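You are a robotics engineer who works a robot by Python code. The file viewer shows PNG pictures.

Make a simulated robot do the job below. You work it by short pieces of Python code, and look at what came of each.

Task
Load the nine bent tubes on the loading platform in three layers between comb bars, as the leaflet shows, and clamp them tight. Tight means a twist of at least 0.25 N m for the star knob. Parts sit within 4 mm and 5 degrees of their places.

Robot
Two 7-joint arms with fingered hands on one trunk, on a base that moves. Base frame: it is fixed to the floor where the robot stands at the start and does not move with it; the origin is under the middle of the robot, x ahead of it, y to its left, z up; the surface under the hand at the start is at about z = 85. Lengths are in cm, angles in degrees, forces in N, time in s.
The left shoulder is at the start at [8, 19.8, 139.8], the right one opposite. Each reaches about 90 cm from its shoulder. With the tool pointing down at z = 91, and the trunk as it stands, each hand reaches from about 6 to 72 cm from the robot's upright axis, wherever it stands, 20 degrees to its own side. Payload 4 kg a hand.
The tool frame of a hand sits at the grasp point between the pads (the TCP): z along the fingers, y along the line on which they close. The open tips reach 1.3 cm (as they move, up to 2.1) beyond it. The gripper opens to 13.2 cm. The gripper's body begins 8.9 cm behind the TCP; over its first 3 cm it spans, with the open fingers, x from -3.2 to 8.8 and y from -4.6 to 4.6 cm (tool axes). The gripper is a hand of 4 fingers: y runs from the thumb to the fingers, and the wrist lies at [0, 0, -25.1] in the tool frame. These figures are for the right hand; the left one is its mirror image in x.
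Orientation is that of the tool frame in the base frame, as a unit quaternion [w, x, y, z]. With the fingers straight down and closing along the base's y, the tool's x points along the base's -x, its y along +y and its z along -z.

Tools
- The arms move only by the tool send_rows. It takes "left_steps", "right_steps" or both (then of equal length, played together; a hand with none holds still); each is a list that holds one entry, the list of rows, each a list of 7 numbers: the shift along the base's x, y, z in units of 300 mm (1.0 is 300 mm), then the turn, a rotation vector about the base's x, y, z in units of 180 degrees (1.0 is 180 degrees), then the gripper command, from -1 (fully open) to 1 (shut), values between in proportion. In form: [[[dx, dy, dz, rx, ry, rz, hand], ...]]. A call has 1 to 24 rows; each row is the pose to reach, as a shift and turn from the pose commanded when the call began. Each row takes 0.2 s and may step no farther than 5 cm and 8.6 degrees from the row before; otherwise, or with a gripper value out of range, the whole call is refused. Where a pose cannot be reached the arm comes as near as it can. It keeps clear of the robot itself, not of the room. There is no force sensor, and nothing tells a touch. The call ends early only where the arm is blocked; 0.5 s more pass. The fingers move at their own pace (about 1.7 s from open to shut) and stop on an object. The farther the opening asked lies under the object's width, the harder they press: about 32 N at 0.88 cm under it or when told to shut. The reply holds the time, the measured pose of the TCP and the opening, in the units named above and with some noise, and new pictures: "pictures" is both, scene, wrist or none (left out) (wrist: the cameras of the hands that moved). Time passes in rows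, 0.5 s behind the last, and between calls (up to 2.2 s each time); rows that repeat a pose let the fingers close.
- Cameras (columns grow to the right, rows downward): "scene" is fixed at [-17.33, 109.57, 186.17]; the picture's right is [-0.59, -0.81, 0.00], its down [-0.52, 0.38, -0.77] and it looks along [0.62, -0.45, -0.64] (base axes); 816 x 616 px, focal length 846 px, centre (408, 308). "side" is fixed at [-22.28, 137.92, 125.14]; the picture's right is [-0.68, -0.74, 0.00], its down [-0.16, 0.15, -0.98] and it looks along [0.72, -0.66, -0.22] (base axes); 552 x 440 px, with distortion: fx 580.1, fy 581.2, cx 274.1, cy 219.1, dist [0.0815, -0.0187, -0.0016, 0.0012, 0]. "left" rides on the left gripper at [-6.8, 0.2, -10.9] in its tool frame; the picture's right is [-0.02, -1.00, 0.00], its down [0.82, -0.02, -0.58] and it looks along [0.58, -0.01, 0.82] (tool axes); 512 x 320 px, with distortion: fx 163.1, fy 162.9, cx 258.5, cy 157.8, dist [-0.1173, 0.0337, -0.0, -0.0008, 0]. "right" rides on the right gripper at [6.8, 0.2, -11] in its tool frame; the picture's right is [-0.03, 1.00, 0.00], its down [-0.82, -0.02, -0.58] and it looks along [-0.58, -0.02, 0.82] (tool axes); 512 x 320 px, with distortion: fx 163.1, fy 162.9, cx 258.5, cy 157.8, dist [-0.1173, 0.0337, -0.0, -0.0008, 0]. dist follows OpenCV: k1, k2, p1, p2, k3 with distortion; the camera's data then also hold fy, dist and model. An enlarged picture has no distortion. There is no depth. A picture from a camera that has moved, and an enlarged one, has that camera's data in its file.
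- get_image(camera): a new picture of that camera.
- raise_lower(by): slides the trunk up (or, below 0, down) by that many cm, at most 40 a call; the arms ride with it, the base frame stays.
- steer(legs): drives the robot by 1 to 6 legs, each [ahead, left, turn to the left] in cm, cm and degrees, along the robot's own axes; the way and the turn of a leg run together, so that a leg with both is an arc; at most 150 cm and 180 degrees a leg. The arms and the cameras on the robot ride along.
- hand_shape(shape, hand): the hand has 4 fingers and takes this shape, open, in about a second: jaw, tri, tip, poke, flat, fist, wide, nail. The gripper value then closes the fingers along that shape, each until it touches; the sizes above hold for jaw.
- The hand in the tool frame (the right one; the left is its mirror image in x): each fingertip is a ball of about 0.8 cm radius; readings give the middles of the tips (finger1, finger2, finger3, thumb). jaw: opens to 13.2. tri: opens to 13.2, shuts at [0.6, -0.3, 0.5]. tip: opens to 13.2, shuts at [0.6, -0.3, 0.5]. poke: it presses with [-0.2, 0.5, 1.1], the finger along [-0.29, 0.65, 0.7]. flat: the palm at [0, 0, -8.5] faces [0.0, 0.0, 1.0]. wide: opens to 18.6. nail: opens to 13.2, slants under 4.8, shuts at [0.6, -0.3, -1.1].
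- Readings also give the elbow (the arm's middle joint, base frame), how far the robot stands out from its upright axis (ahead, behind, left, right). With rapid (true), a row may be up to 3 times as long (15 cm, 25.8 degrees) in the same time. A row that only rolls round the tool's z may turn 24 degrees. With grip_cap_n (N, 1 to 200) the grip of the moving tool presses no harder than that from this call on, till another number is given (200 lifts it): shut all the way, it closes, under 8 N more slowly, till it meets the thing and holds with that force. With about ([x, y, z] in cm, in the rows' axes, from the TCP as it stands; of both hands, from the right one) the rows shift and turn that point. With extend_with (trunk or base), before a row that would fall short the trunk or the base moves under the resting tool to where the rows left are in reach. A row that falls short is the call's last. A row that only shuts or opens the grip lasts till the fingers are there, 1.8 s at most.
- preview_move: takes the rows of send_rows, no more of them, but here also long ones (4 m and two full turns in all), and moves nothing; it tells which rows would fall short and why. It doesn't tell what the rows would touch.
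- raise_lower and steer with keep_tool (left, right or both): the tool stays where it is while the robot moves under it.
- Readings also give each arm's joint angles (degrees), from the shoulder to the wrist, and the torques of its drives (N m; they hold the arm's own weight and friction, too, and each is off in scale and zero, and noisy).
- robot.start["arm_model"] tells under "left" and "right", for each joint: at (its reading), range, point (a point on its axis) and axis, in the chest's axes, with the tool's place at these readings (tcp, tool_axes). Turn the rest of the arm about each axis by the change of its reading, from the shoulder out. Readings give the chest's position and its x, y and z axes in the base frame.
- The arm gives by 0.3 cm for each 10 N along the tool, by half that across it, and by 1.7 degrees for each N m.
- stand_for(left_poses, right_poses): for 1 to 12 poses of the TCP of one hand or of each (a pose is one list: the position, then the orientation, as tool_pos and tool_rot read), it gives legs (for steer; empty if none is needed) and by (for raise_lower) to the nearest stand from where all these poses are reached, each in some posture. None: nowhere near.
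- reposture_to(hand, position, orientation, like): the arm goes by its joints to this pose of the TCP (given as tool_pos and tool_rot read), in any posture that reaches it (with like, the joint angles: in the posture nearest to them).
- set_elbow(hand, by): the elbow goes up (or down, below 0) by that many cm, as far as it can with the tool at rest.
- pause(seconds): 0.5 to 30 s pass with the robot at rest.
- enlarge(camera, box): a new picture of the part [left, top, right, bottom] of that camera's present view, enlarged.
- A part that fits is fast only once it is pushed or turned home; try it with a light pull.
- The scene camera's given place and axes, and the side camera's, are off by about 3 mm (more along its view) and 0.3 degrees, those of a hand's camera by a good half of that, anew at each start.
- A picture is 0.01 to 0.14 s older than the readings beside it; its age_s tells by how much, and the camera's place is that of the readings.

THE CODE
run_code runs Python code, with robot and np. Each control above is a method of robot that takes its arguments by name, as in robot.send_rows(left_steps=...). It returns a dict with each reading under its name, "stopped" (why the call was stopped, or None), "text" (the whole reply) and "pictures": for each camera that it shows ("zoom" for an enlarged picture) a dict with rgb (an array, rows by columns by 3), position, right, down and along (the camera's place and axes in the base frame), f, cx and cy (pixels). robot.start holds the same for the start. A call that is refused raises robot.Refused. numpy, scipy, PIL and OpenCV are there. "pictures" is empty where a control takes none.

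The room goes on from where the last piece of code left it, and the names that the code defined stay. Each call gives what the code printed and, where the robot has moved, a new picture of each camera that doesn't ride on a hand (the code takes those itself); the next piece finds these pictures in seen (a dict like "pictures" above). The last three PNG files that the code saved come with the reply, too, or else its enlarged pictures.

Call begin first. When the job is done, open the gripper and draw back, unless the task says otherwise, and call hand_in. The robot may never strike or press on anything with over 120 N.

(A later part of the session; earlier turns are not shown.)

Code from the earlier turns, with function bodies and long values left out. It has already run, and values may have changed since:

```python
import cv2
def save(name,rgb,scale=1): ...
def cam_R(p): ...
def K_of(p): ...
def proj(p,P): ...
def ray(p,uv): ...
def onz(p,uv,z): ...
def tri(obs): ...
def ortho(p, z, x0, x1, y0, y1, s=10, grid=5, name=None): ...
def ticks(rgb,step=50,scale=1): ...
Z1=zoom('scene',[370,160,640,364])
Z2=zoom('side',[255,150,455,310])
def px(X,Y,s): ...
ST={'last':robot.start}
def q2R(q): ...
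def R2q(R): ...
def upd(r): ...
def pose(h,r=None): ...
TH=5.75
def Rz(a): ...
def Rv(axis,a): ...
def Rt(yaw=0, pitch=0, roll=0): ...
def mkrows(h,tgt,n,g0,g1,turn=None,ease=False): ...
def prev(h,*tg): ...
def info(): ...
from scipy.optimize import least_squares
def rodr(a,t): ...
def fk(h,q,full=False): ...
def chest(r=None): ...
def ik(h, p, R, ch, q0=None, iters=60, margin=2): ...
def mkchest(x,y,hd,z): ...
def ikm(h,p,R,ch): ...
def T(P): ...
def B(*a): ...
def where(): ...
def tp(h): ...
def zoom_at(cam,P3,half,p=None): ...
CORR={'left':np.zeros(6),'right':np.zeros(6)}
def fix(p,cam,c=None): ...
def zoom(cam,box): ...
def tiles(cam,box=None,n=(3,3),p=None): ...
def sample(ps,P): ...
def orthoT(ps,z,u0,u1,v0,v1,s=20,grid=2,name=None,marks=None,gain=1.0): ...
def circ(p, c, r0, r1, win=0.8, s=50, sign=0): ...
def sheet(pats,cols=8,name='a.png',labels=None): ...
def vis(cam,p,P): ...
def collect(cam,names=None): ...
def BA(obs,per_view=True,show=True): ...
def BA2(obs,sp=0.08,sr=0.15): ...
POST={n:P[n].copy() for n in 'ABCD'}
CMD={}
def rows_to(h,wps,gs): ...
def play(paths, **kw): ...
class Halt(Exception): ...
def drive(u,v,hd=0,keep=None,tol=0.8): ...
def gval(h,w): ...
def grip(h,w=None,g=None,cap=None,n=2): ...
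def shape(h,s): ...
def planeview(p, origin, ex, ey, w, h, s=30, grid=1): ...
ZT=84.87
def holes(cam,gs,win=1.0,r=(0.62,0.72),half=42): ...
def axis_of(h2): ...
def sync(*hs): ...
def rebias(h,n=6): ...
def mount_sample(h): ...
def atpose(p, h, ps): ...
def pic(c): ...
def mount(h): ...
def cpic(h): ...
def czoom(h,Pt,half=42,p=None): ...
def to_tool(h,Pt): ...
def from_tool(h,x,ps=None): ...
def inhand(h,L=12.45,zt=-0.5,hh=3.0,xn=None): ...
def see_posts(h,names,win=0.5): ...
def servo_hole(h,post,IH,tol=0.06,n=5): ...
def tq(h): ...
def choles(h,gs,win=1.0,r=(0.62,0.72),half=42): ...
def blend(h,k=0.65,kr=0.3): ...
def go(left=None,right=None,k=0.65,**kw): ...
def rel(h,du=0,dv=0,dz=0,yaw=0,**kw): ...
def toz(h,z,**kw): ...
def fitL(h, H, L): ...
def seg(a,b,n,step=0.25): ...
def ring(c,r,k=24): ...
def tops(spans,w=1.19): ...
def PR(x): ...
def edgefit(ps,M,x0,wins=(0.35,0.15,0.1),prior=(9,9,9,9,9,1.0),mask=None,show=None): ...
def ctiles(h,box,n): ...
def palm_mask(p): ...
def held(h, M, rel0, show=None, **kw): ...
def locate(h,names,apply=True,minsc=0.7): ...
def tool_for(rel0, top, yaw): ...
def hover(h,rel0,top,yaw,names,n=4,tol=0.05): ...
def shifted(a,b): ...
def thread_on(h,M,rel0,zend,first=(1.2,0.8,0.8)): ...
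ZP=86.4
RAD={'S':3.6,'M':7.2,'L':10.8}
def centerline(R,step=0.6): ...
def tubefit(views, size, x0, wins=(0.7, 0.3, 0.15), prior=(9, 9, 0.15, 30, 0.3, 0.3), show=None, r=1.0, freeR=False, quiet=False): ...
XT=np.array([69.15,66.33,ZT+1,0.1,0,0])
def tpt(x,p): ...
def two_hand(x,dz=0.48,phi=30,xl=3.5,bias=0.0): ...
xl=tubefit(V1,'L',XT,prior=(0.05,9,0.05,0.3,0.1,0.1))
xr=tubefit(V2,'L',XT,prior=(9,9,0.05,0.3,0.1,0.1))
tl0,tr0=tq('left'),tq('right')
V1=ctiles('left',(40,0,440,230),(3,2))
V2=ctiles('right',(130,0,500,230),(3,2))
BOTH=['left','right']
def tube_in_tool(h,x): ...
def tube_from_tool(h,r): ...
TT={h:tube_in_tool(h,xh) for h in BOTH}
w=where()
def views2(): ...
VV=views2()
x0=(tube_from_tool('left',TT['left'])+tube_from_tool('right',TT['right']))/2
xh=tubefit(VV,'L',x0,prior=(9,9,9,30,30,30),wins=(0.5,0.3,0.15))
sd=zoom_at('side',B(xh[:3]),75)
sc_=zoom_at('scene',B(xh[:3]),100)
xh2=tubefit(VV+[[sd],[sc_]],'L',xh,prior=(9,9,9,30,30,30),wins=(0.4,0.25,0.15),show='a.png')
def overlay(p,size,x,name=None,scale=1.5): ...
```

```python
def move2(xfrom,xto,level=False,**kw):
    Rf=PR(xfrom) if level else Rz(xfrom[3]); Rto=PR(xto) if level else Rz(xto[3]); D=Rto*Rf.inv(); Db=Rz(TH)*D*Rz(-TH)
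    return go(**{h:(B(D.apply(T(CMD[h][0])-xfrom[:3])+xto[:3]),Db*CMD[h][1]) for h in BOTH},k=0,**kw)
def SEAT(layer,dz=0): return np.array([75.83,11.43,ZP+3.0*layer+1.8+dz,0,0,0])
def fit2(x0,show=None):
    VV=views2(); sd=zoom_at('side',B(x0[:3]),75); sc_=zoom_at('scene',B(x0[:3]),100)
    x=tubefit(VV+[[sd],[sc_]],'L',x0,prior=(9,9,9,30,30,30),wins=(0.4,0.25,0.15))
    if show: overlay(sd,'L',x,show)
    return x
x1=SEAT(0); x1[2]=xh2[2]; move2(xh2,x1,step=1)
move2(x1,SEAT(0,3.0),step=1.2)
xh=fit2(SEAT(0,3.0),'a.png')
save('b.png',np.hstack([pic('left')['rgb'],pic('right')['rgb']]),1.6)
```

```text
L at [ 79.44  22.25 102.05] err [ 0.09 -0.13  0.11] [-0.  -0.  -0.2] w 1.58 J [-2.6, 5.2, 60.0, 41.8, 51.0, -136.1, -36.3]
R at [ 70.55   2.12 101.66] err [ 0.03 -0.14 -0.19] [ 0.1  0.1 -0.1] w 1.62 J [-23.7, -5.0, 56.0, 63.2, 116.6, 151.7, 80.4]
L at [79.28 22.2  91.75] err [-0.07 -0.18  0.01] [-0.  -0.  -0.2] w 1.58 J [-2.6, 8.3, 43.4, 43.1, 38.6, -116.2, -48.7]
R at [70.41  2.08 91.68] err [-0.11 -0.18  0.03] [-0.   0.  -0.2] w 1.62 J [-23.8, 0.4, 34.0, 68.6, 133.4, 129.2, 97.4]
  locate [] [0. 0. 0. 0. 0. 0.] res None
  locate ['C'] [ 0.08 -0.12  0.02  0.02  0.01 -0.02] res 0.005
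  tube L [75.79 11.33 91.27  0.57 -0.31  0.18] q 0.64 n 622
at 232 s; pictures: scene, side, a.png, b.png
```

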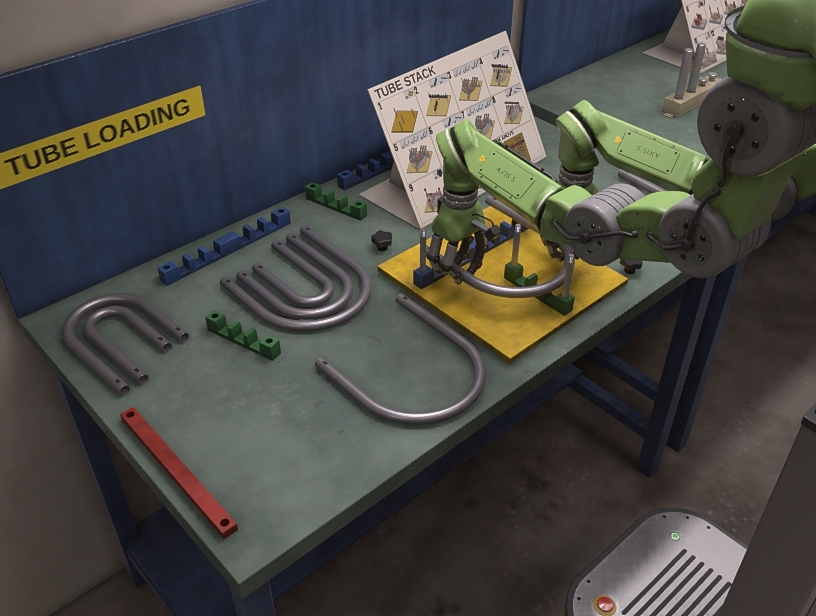

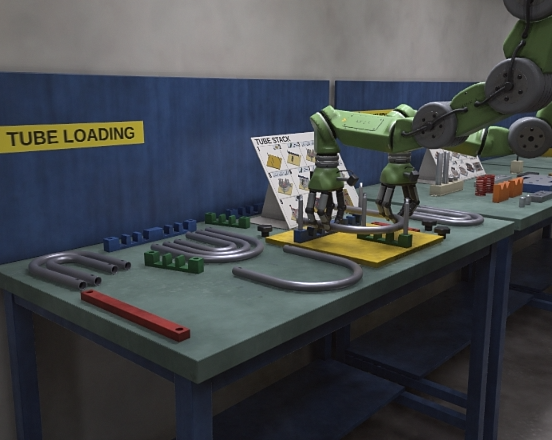

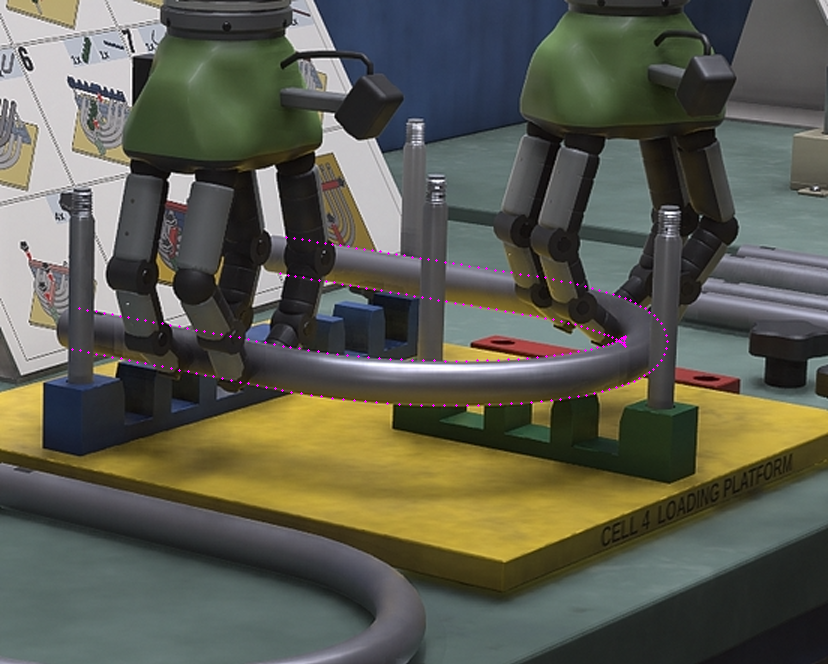

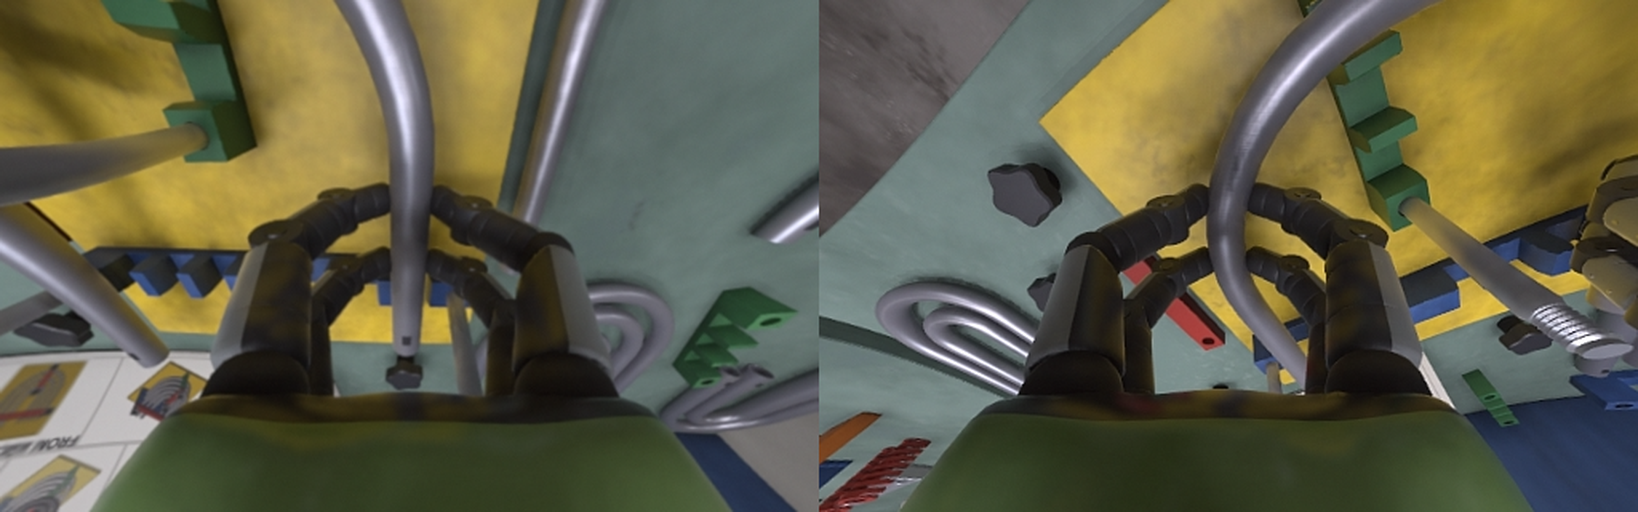

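```python
rel(BOTH,0.06,0.14,-1.2,step=0.6,k=0)
tl0,tr0=tq('left'),tq('right')
rel(BOTH,0,0,-1.65,step=0.4,k=0)
print(tq('left')-tl0,tq('right')-tr0)
save('a.png',zoom_at('side',B(75,11.4,90),75)['rgb'],1.5)
```

```text
L at [79.46 22.33 90.62] err [ 0.05 -0.19  0.08] [-0.  -0.  -0.2] w 1.58 J [-2.4, 9.2, 41.3, 42.6, 37.2, -113.6, -50.2]
R at [70.5   2.31 90.43] err [-0.16  0.03 -0.05] [ 0.1 -0.  -0.2] w 1.62 J [-23.9, 1.5, 31.5, 67.9, 135.6, 125.8, 99.7]
L at [79.47 22.36 88.95] err [ 0.06 -0.16  0.06] [-0.  -0.  -0.2] w 1.58 J [-2.4, 10.6, 38.5, 41.6, 35.5, -110.2, -52.0]
R at [70.6   2.3  89.03] err [-0.06  0.02  0.2 ] [-0.  -0.  -0.2] w 1.62 J [-23.9, 2.5, 29.2, 67.0, 137.6, 122.5, 101.7]
[-0.03  0.16 -0.07  0.2  -0.04  0.01 -0.11] [ 0.33 -0.44 -0.9  -0.63 -0.2   0.09 -0.02]
at 235 s; pictures: scene, side, a.png
```

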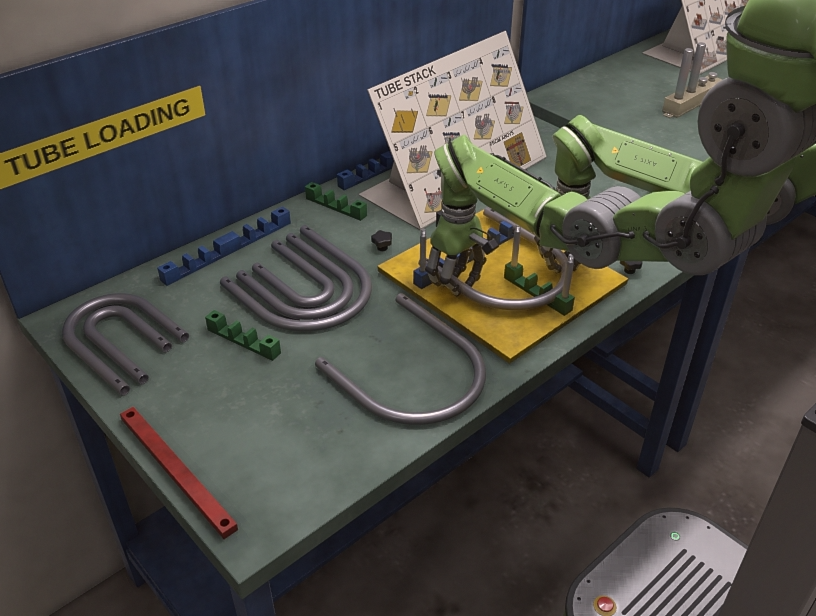

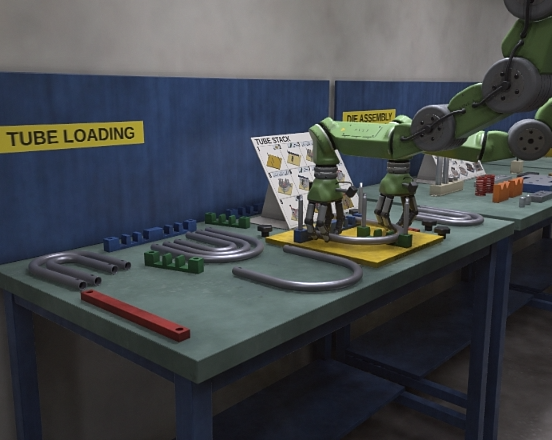

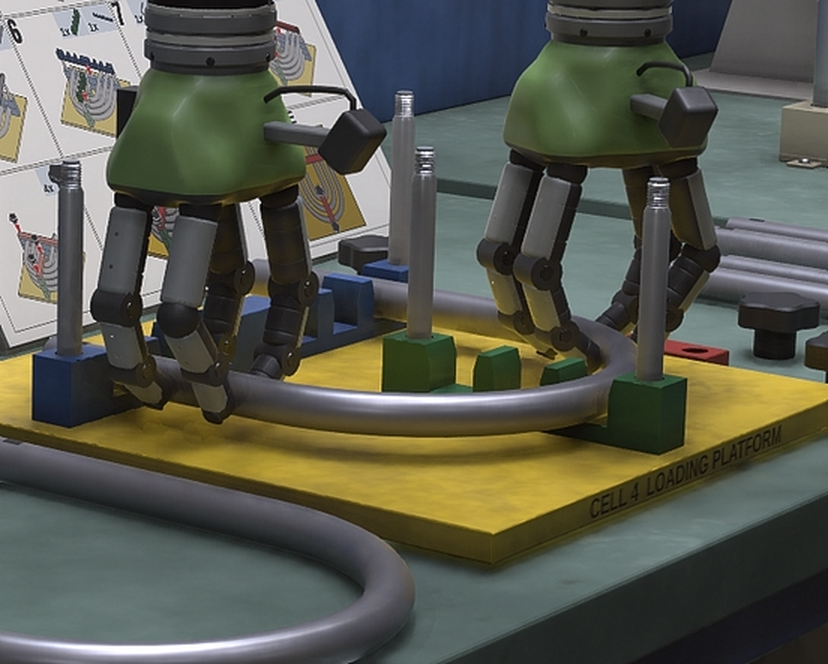

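```python
rel(BOTH,0,0,-0.15,k=0,quiet=True)
print(grip(BOTH,3.2))
toz(BOTH,103,step=2)
go(left=(B(78,42,103),Rt(-180)),quiet=True)
for pos in ([73,-32.5,85.4],[73,-32.5,102],[79.5,11.4,102],[79.5,11.4,89]):
    q=np.array(ST['last']['right_joint angles']); q[6]-=200; print(pos,ik('right',B(pos),Rt(180),chest(),q))
go(right=(B(76,-14,103),Rt(60)),quiet=True)
go(right=(B(76,-30,103),Rt(170)))
shape('right','wide')
go(right=(B(75,-32.5,97),Rt(179)))
V2=ctiles('right',(90,0,430,240),(3,2))
xm=tubefit(V2,'M',[69.5,-32.5,ZT+1,-1,0,0],show='a.png'); xs=tubefit(V2,'S',[69.5,-32.5,ZT+1,-1,0,0])
save('b.png',V2[0]['rgb'],2)
```

```text
[3.15, 3.19]
L at [ 79.41  22.27 103.19] err [ 0.   -0.26  0.19] [ 0.1 -0.1 -0.2] w 3.13 J [-2.4, 5.4, 61.1, 41.7, 52.5, -138.3, -34.8]
R at [ 70.49   2.44 102.85] err [-0.17  0.16 -0.09] [ 0.1 -0.  -0.1] w 3.22 J [-24.0, -4.8, 57.5, 62.6, 114.4, 154.3, 78.5]
[73, -32.5, 85.4] (array([  22.301,    7.66 ,   27.966,   54.113,  144.895,  109.149, -146.932]), np.float64(0.0002619852338280547))
[73, -32.5, 102] (array([  22.303,   -2.902,   62.732,   49.619,  125.241,  141.091, -166.588]), np.float64(0.0001557488136409088))
[79.5, 11.4, 102] (array([ -28.54 ,   32.699,   25.743,   46.775,  130.947,  133.121, -110.058]), np.float64(0.016654333880096996))
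[79.5, 11.4, 89] (array([-28.545,  41.764,   3.484,  39.207, 148.4  , 101.812, -92.592]), np.float64(0.004387015841221808))
R at [ 76.08 -30.16 103.07] err [ 0.08 -0.16  0.07] [0.  0.1 0. ] w 3.22 J [18.4, -2.5, 83.8, 18.7, 136.4, 124.5, -141.6]
R at [ 74.97 -32.54  96.99] err [-0.03 -0.04 -0.01] [-0.2  0.  -0.2] w 18.51 J [21.6, -3.2, 76.2, 20.3, 142.3, 114.0, -147.5]
  tube M [ 69.55 -32.34  85.74  -1.77  -0.02   0.  ] q 0.98 n 172
  tube S [ 69.54 -32.34  85.77  -1.78   0.     0.  ] q 0.86 n 134
at 253 s; pictures: scene, side, a.png, b.png
```

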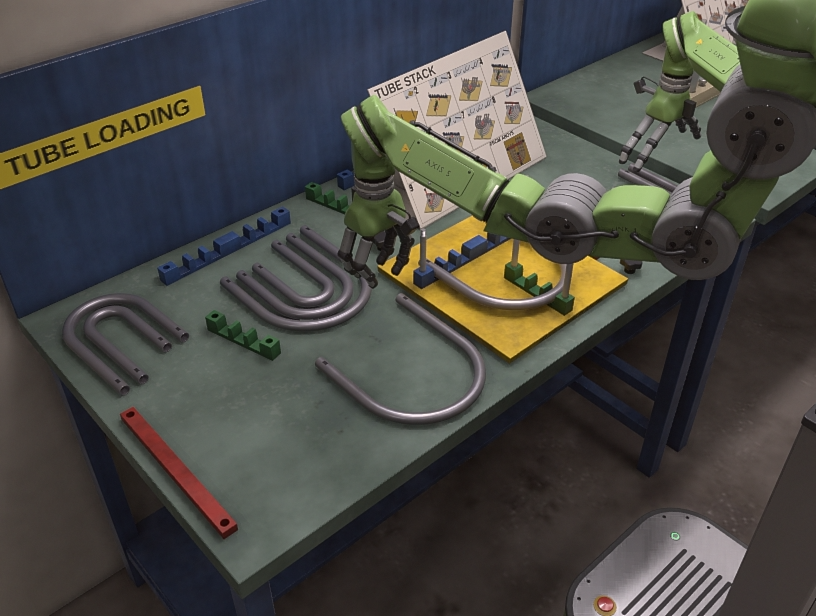

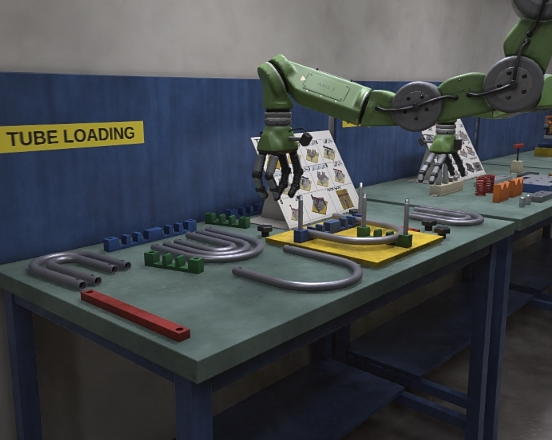

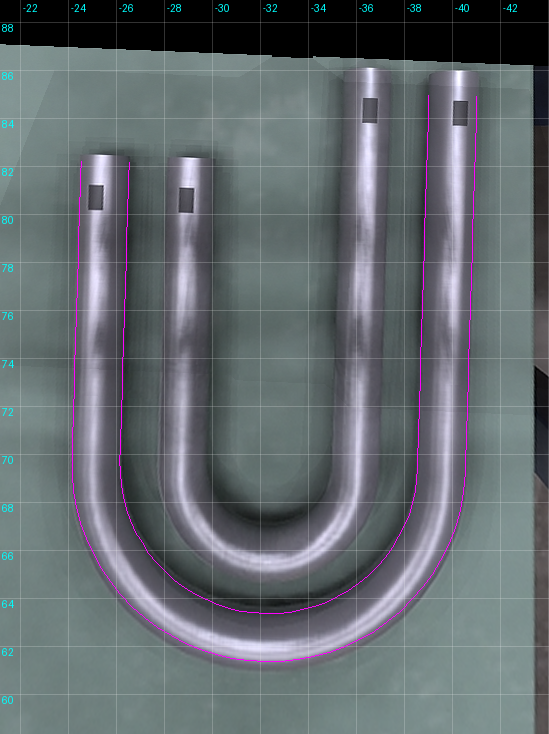

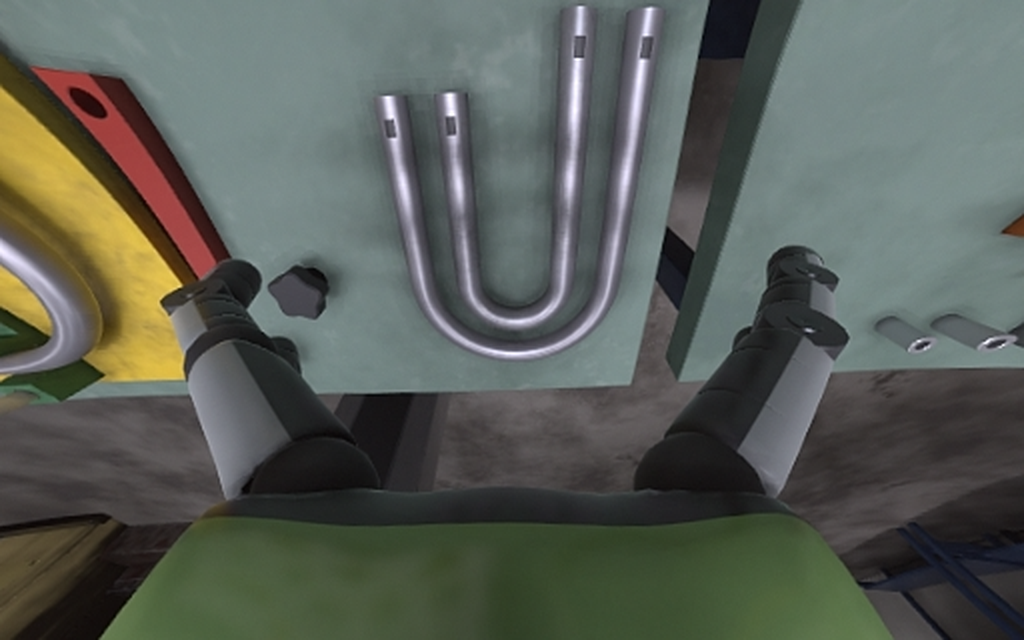

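```python
def one_hand(h,x,gx,dz,flip):
    # flip=True: camera on the legs' side, looking at the bend
    base={('right',False):0,('right',True):180,('left',False):-180,('left',True):0}[(h,flip)]
    return B(tpt(x,[gx,0,dz])),Rt(base+x[3])
xm[2]=85.82; xm[4:]=0
print(grip('right',17.6,n=3),ST['last']['right_fingertips'])
go(right=one_hand('right',xm,3.6,3.0,True),step=2)
go(right=one_hand('right',xm,3.6,-0.4,True),step=0.8)
print(grip('right',g=1,cap=30,n=3),ST['last']['right_fingertips'])
rel('right',dz=3,step=0.6)
print(ST['last']['right_fingertips'])
V2=ctiles('right',(90,0,430,240),(3,2))
xh=tubefit(V2,'M',xm+[0,0,3,0,0,0],prior=(9,9,9,30,30,30),show='a.png')
save('b.png',V2[0]['rgb'],2)
```

```text
[17.48] [[1.83, 9.45, -0.79], [-1.82, 9.68, -0.86], [-1.83, -9.56, -0.94], [1.87, -9.65, -0.87]]
R at [ 73.12 -32.41  88.68] err [-0.02  0.04 -0.14] [-0.2  0.2  0.1] w 17.48 J [22.2, -4.4, 65.5, 23.3, 148.3, 101.7, -141.5]
R at [ 72.99 -32.62  85.53] err [-0.16 -0.17  0.11] [ 0.2 -0.   0.1] w 17.48 J [22.5, -1.3, 58.8, 22.7, 151.2, 96.0, -139.5]
[15.81] [[1.82, 8.66, -0.4], [-1.76, 8.69, -0.42], [-1.78, -8.59, -0.38], [1.97, -8.57, -0.18]]
R at [ 73.2  -32.45  88.52] err [0.15 0.11 0.03] [ 0.1 -0.4  0.1] w 15.47 J [22.5, -4.2, 64.6, 23.9, 149.0, 101.2, -141.7]
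[[1.82, 8.66, -0.4], [-1.76, 8.69, -0.42], [-1.88, -8.64, -0.11], [1.97, -8.57, -0.18]]
  tube M [ 69.58 -32.4   88.52  -1.91  -0.39  -0.34] q 0.97 n 161
at 261 s; pictures: scene, side, a.png, b.png
```

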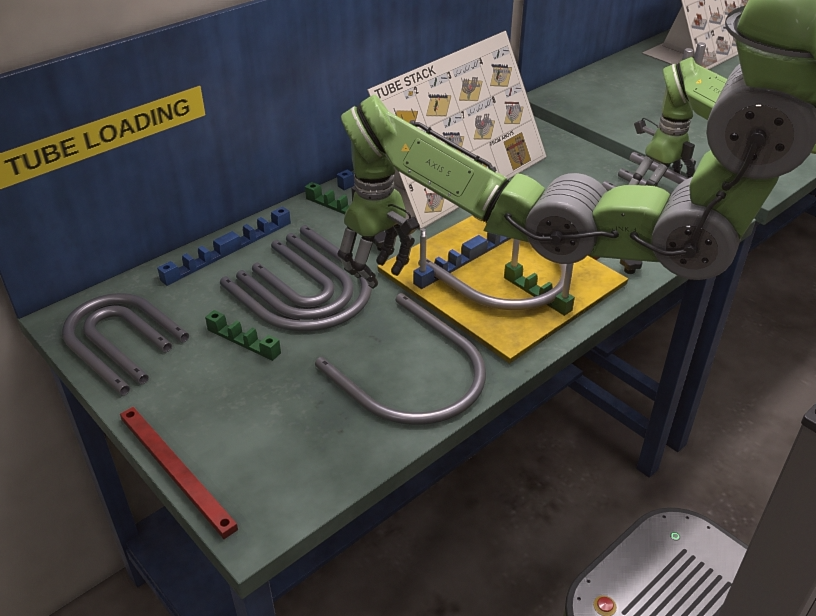

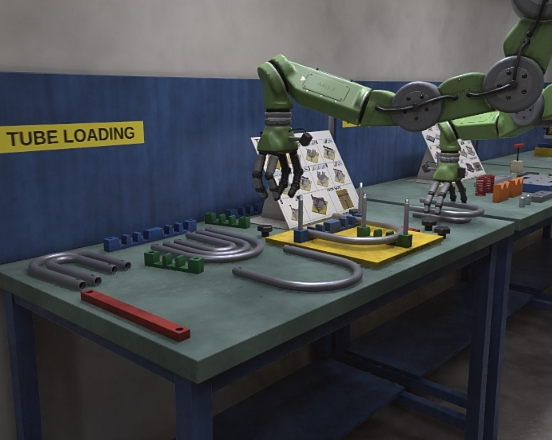

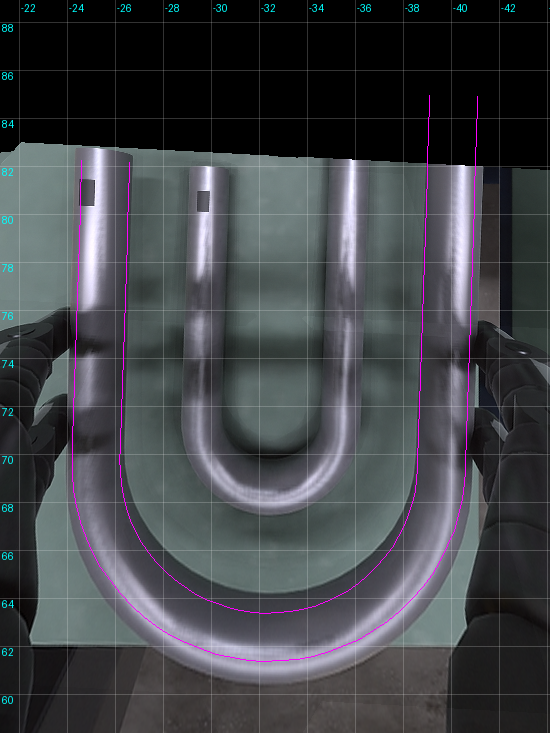

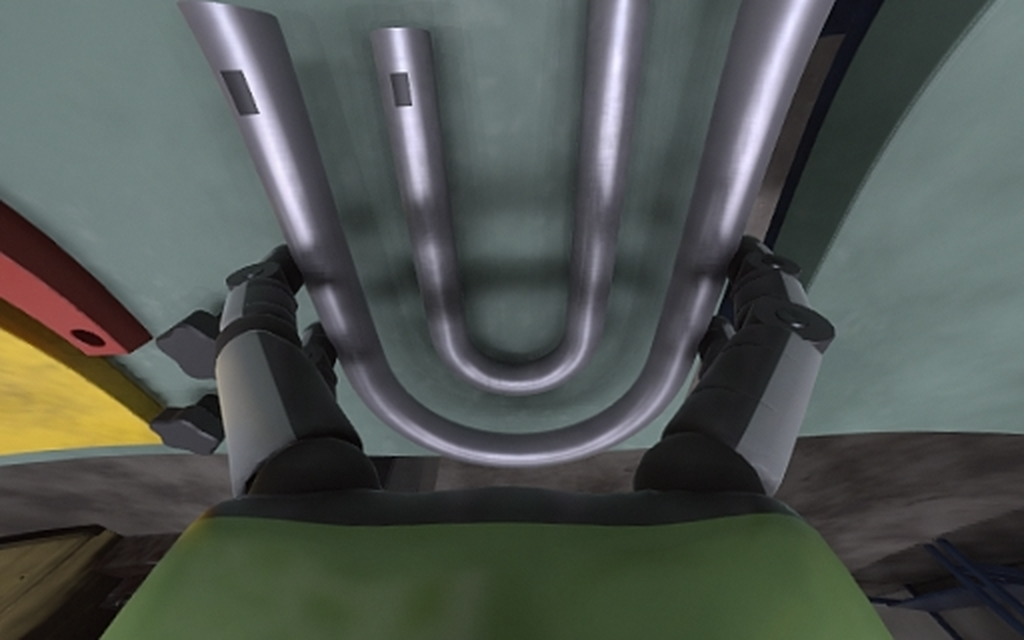

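```python
TM=tube_in_tool('right',xh); print(TM[0])
toz('right',101.3,step=1.5)
def tool_for_tube(r,x):
    R=Rz(TH)*PR(x)*r[1].inv(); return B(x[:3])-R.apply(r[0]),R
def refit1(h,size,r,show=None,posts='CD',**kw):
    if posts: locate(h,posts)
    Vv=ctiles(h,(90,0,430,240),(3,2))
    x=tubefit(Vv,size,tube_from_tool(h,r),prior=(9,9,9,30,30,30),wins=(0.4,0.25,0.15),show=show,**kw)
    r2=tube_in_tool(h,x); print('  in tool',np.round(r2[0],2),'moved',np.round(shifted(r,r2),2)); return r2,x
TM,_=refit1('right','M',TM,posts='')
x1=SEAT(0); x1[2]=101.3
go(right=tool_for_tube(TM,x1),step=2.2)
TM2,xh=refit1('right','M',TM,show='a.png')
save('b.png',pic('right')['rgb'],2)
```

```text
[-3.566  0.023 -0.016]
R at [ 73.13 -32.53 101.36] err [-0.01 -0.04  0.06] [ 0.1 -0.3  0.1] w 15.53 J [22.6, -9.5, 85.6, 23.3, 137.7, 122.9, -153.0]
  tube M [ 69.55 -32.43 101.33  -1.79  -0.48  -0.21] q 0.94 n 161
  in tool [-3.59  0.02  0.  ] moved [0.03 0.14]
R at [ 79.34  11.41 101.14] err [-0.08 -0.05 -0.14] [ 0.   0.1 -0. ] w 15.59 J [-28.5, 25.3, 50.0, 22.1, 139.4, 120.3, -102.1]
  locate ['C', 'D'] [-0.04 -0.04  0.05 -0.    0.02  0.01] res 0.002
  tube M [ 75.8   11.36 101.13   0.04  -0.77   0.26] q 0.91 n 159
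  in tool [-3.53  0.01  0.14] moved [0.15 0.87]
at 270 s; pictures: scene, side, a.png, b.png
```

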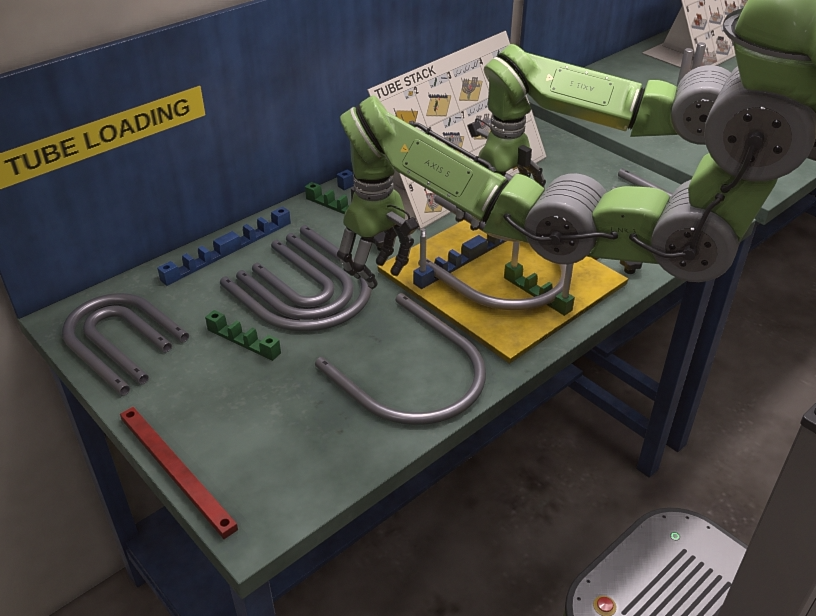

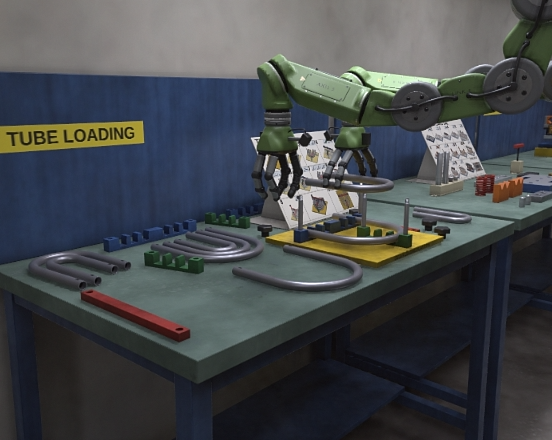

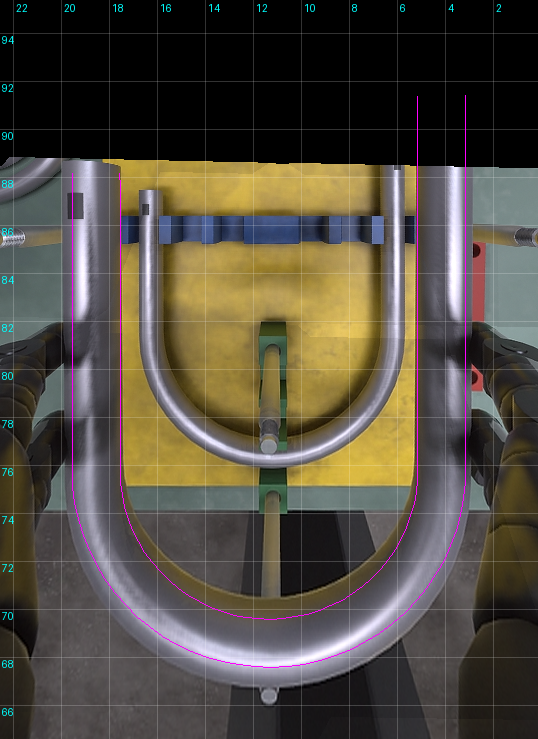

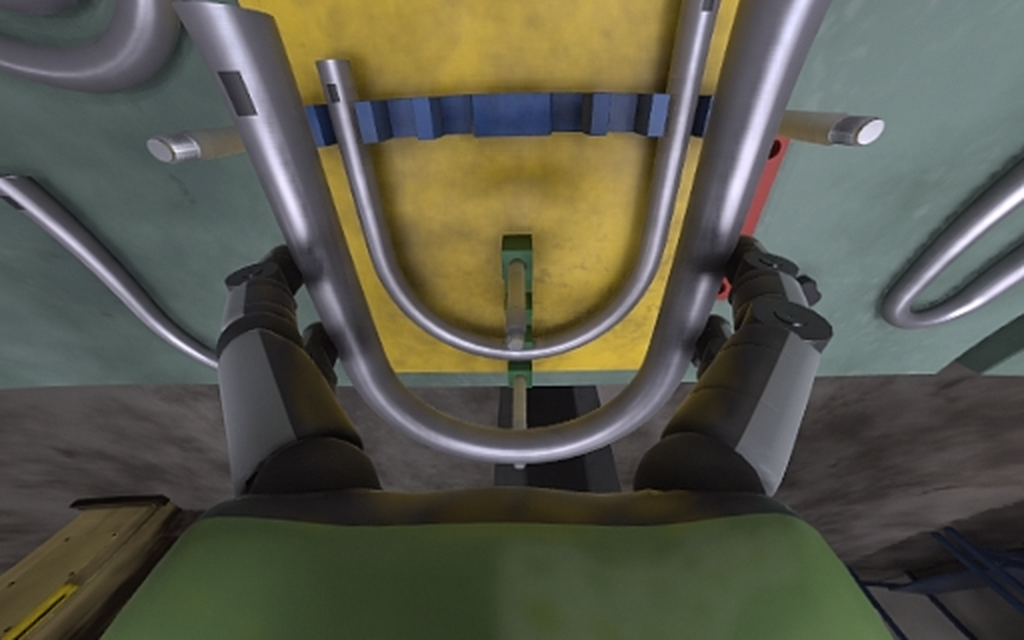

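```python
TMa=((TM[0]+TM2[0])/2,TM[1])
go(right=tool_for_tube(TMa,SEAT(0,3.0)),step=1.2)
TM3,xh=refit1('right','M',TMa,posts='C')
go(right=tool_for_tube(TMa,SEAT(0,0.65)),step=0.5,k=0)
save('a.png',zoom_at('side',B(75,11.4,90),65)['rgb'],1.5)
print(grip('right',17.0,n=3),ST['last']['right_fingertips'])
rel('right',dz=3,step=0.8,quiet=True)
toz('right',102,step=2)
save('b.png',zoom_at('side',B(75,11.4,90),65)['rgb'],1.5)
save('c.png',pic('right')['rgb'],2)
```

```text
R at [79.48 11.51 91.26] err [0.09 0.06 0.01] [ 0.   0.1 -0. ] w 15.58 J [-28.5, 31.4, 30.3, 22.9, 148.9, 101.9, -92.8]
  locate [] [0. 0. 0. 0. 0. 0.] res None
  tube M [76.14 11.48 91.18  0.09 -0.65  0.08] q 0.78 n 160
  in tool [-3.31  0.01  0.09] moved [0.25 0.7 ]
R at [79.4  11.39 88.94] err [ 0.01 -0.06  0.04] [ 0.   0.1 -0. ] w 15.64 J [-28.6, 34.4, 24.3, 22.0, 151.1, 96.8, -90.5]
[16.63] [[1.82, 9.17, -0.65], [-1.8, 9.05, -0.56], [-1.84, -9.07, -0.62], [1.86, -9.04, -0.58]]
R at [ 79.45  11.49 101.91] err [ 0.04  0.   -0.09] [-0.1  0.  -0. ] w 16.89 J [-28.6, 25.7, 49.1, 23.0, 138.9, 120.8, -102.3]
at 280 s; pictures: scene, side, a.png, b.png, c.png
```

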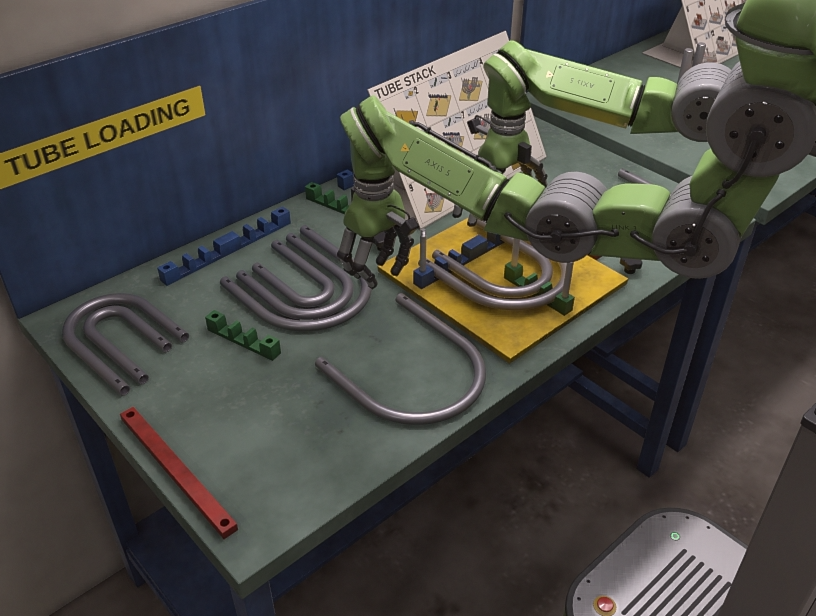

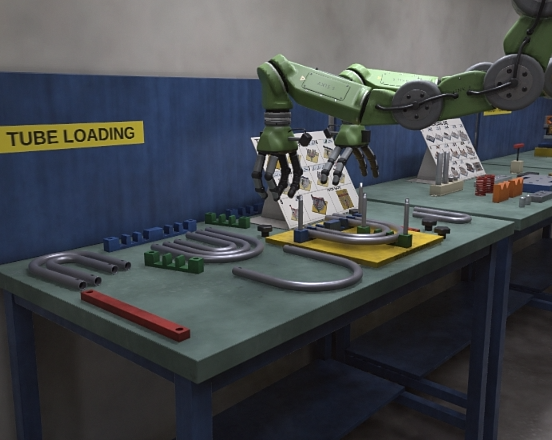

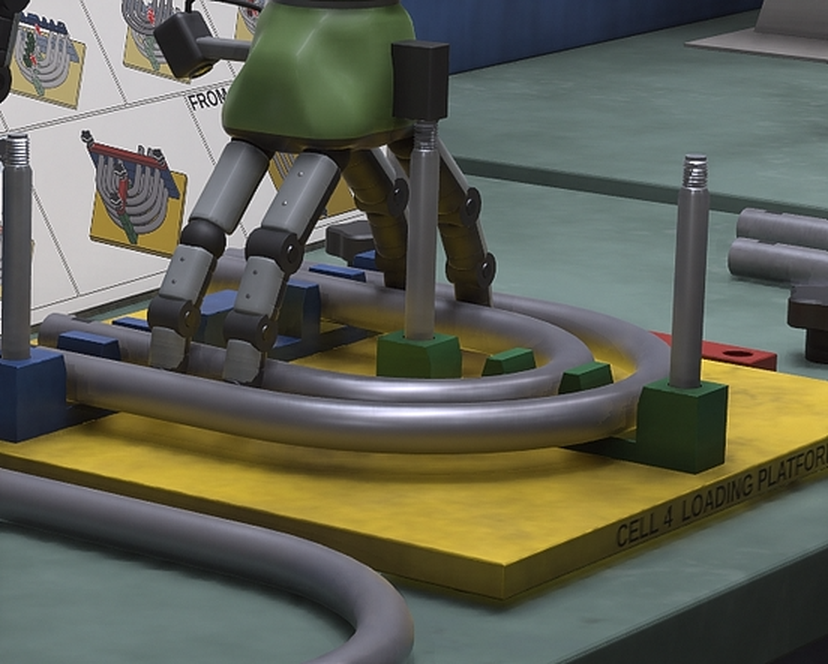

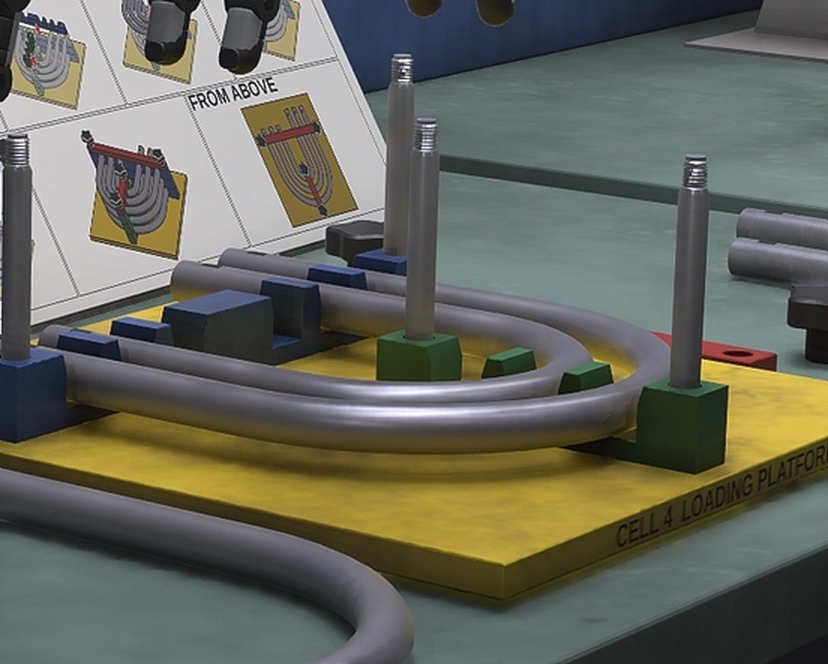

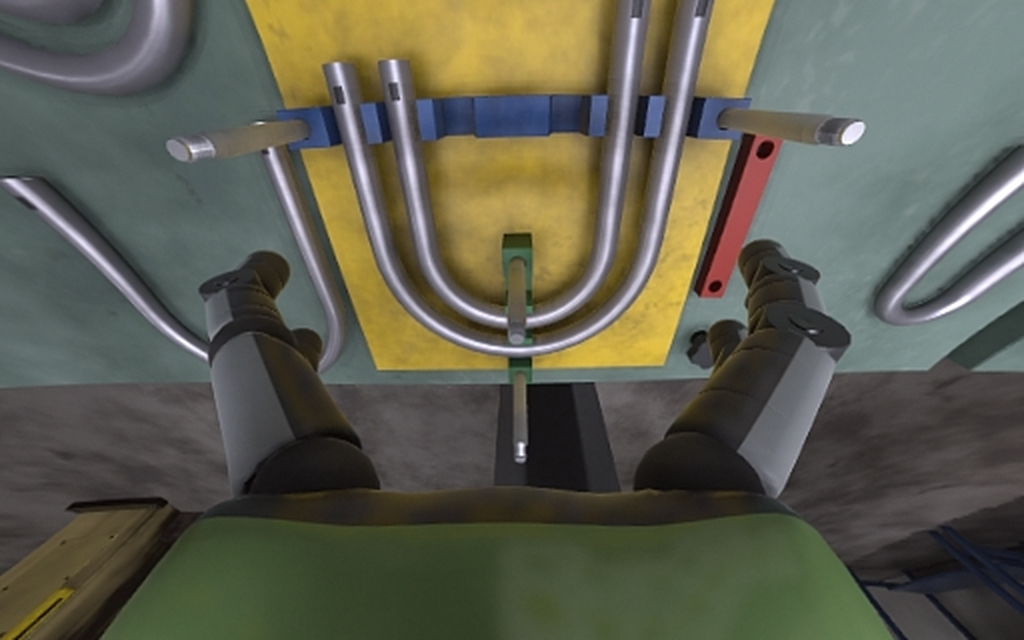

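```python
go(right=(B(77,-30,102),Rt(178)),quiet=True)
shape('right','jaw')
go(right=(B(75,-32.4,95),Rt(178)),gr=gval('right',11.0))
V2=ctiles('right',(130,0,390,240),(2,2))
xs=tubefit(V2,'S',[69.55,-32.35,85.82,-1.8,0,0]); xs[2]=85.82; xs[4:]=0
go(right=one_hand('right',xs,4.3,3.0,True),step=2,quiet=True)
go(right=one_hand('right',xs,4.3,0.8,True),step=0.8)
print(grip('right',g=1,cap=25,n=3),ST['last']['right_fingertips'])
rel('right',dz=3,step=0.8)
TM,xh=refit1('right','S',tube_in_tool('right',xs+[0,0,3,0,0,0]),posts='')
toz('right',102,step=2,quiet=True)
x1=SEAT(0); x1[2]=101.2
go(right=tool_for_tube(TM,x1),step=2.5)
TM2,xh=refit1('right','S',TM,posts='ABCD',show='a.png')
```

```text
R at [ 74.98 -32.41  95.09] err [-0.02 -0.01  0.09] [-0.  -0.1  0.1] w 10.61 J [21.4, -1.9, 66.9, 28.6, 142.2, 114.4, -147.0]
  tube S [ 69.4  -32.35  85.71  -2.18  -0.    -0.  ] q 0.84 n 134
R at [ 73.64 -32.6   86.56] err [-0.05 -0.09 -0.06] [-0.1  0.  -0. ] w 10.91 J [22.2, 0.3, 53.9, 29.3, 149.1, 100.2, -140.4]
[8.3] [[1.84, 4.99, 0.56], [-1.81, 4.99, 0.53], [-1.8, -5.12, 0.48], [1.91, -5.03, 0.44]]
R at [ 73.65 -32.46  89.62] err [-0.01  0.11  0.04] [-0.1 -0.1 -0. ] w 8.31 J [22.2, -2.7, 59.7, 30.8, 146.5, 105.9, -143.0]
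  tube S [ 69.43 -32.32  88.69  -1.86   0.05   0.17] q 1.00 n 126
  in tool [-4.23 -0.02  0.91] moved [0.13 0.37]
R at [ 80.1   11.38 102.19] err [ 0.04 -0.01  0.07] [ 0.1  0.2 -0.1] w 8.27 J [-28.4, 28.3, 45.0, 24.7, 138.4, 121.2, -102.3]
  locate ['A', 'B', 'C', 'D'] [0.05 0.08 0.02 0.07 0.15 0.02] res 0.014
  tube S [ 75.92  11.53 101.19  -0.1   -0.19  -0.18] q 0.88 n 124
  in tool [-4.22 -0.04  1.  ] moved [0.1  0.49]
at 301 s; pictures: scene, side, a.png
```

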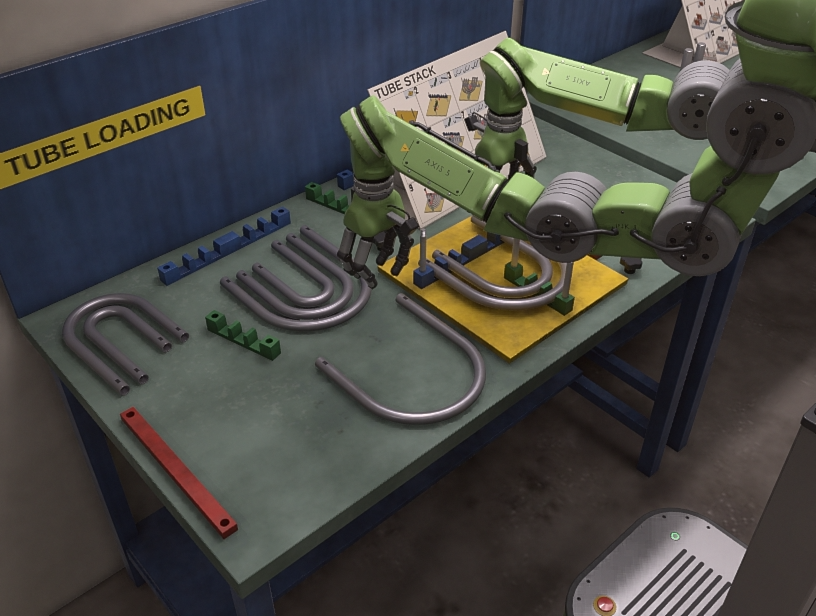

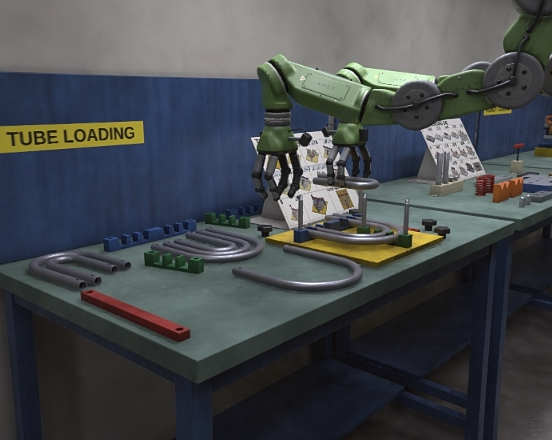

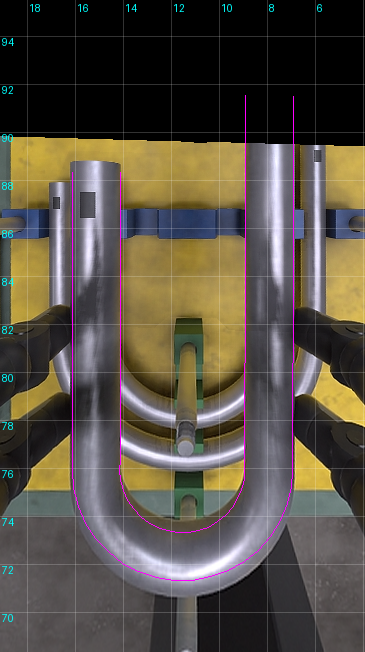

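```python
GREEN=tops([(-7.47,-5.05),(-2.11,-1.49),(1.49,2.11),(5.05,7.47)])+ring([6.225,0,0],.67)+ring([-6.225,0,0],.67)
def SEAT(layer,dz=0,u=75.77): return np.array([u,11.43,ZP+3.0*layer+1.8+dz,0,0,0])
TMa=((TM[0]+TM2[0])/2,TM[1])
go(right=tool_for_tube(TMa,SEAT(0,2.8,75.72)),step=1.2)
tq0=tq('right')
go(right=tool_for_tube(TMa,SEAT(0,0.7,75.72)),step=0.5,k=0); print(tq('right')-tq0)
print(grip('right',9.8,n=3),ST['last']['right_fingertips'])
rel('right',dz=3,step=0.8,quiet=True)
toz('right',102,step=2)
def inspect(h,layer,sizes='LMS',name='a.png'):
    locate(h,'ABCD'); Vv=ctiles(h,(90,0,430,240),(3,2)); out={}
    for s in sizes: out[s]=tubefit(Vv,s,SEAT(layer),prior=(9,9,9,30,30,30),wins=(0.35,0.2,0.15))
    orthoT(Vv,ZP+3*layer+2.6,59,94,-6,29,s=24,grid=0,name=name); return out
grip('right',g=-1)
inspect('right',0)
save('b.png',zoom_at('side',B(75,11.4,90),65)['rgb'],1.5)
```

```text
R at [79.81 11.28 92.07] err [-0.13 -0.1   0.11] [-0.2  0.1 -0. ] w 8.27 J [-28.7, 32.7, 27.0, 25.3, 147.5, 102.6, -92.4]
R at [79.9  11.37 89.73] err [-0.04 -0.01 -0.13] [-0.2  0.2 -0. ] w 8.27 J [-28.7, 36.6, 20.7, 23.7, 150.0, 97.1, -89.9]
[-0.25  0.9  -0.08  0.28 -0.03 -0.08 -0.02]
[9.45] [[1.76, 5.43, 0.47], [-1.82, 5.39, 0.47], [-1.76, -5.5, 0.51], [1.89, -5.66, 0.51]]
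R at [ 80.02  11.43 102.06] err [0.08 0.08 0.06] [-0.2 -0.3  0. ] w 9.84 J [-28.7, 27.7, 45.2, 24.7, 138.5, 120.2, -101.5]
  locate ['A', 'B', 'C', 'D'] [-0.    0.08 -0.   -0.01 -0.05 -0.01] res 0.009
  tube L [76.   11.49 88.44  0.14 -0.02  0.1 ] q 0.99 n 207
  tube M [75.93 11.55 88.47 -0.04 -0.02 -0.2 ] q 0.95 n 171
  tube S [75.74 11.46 88.43 -0.02  0.19 -0.14] q 0.88 n 131
at 312 s; pictures: scene, side, a.png, b.png
```

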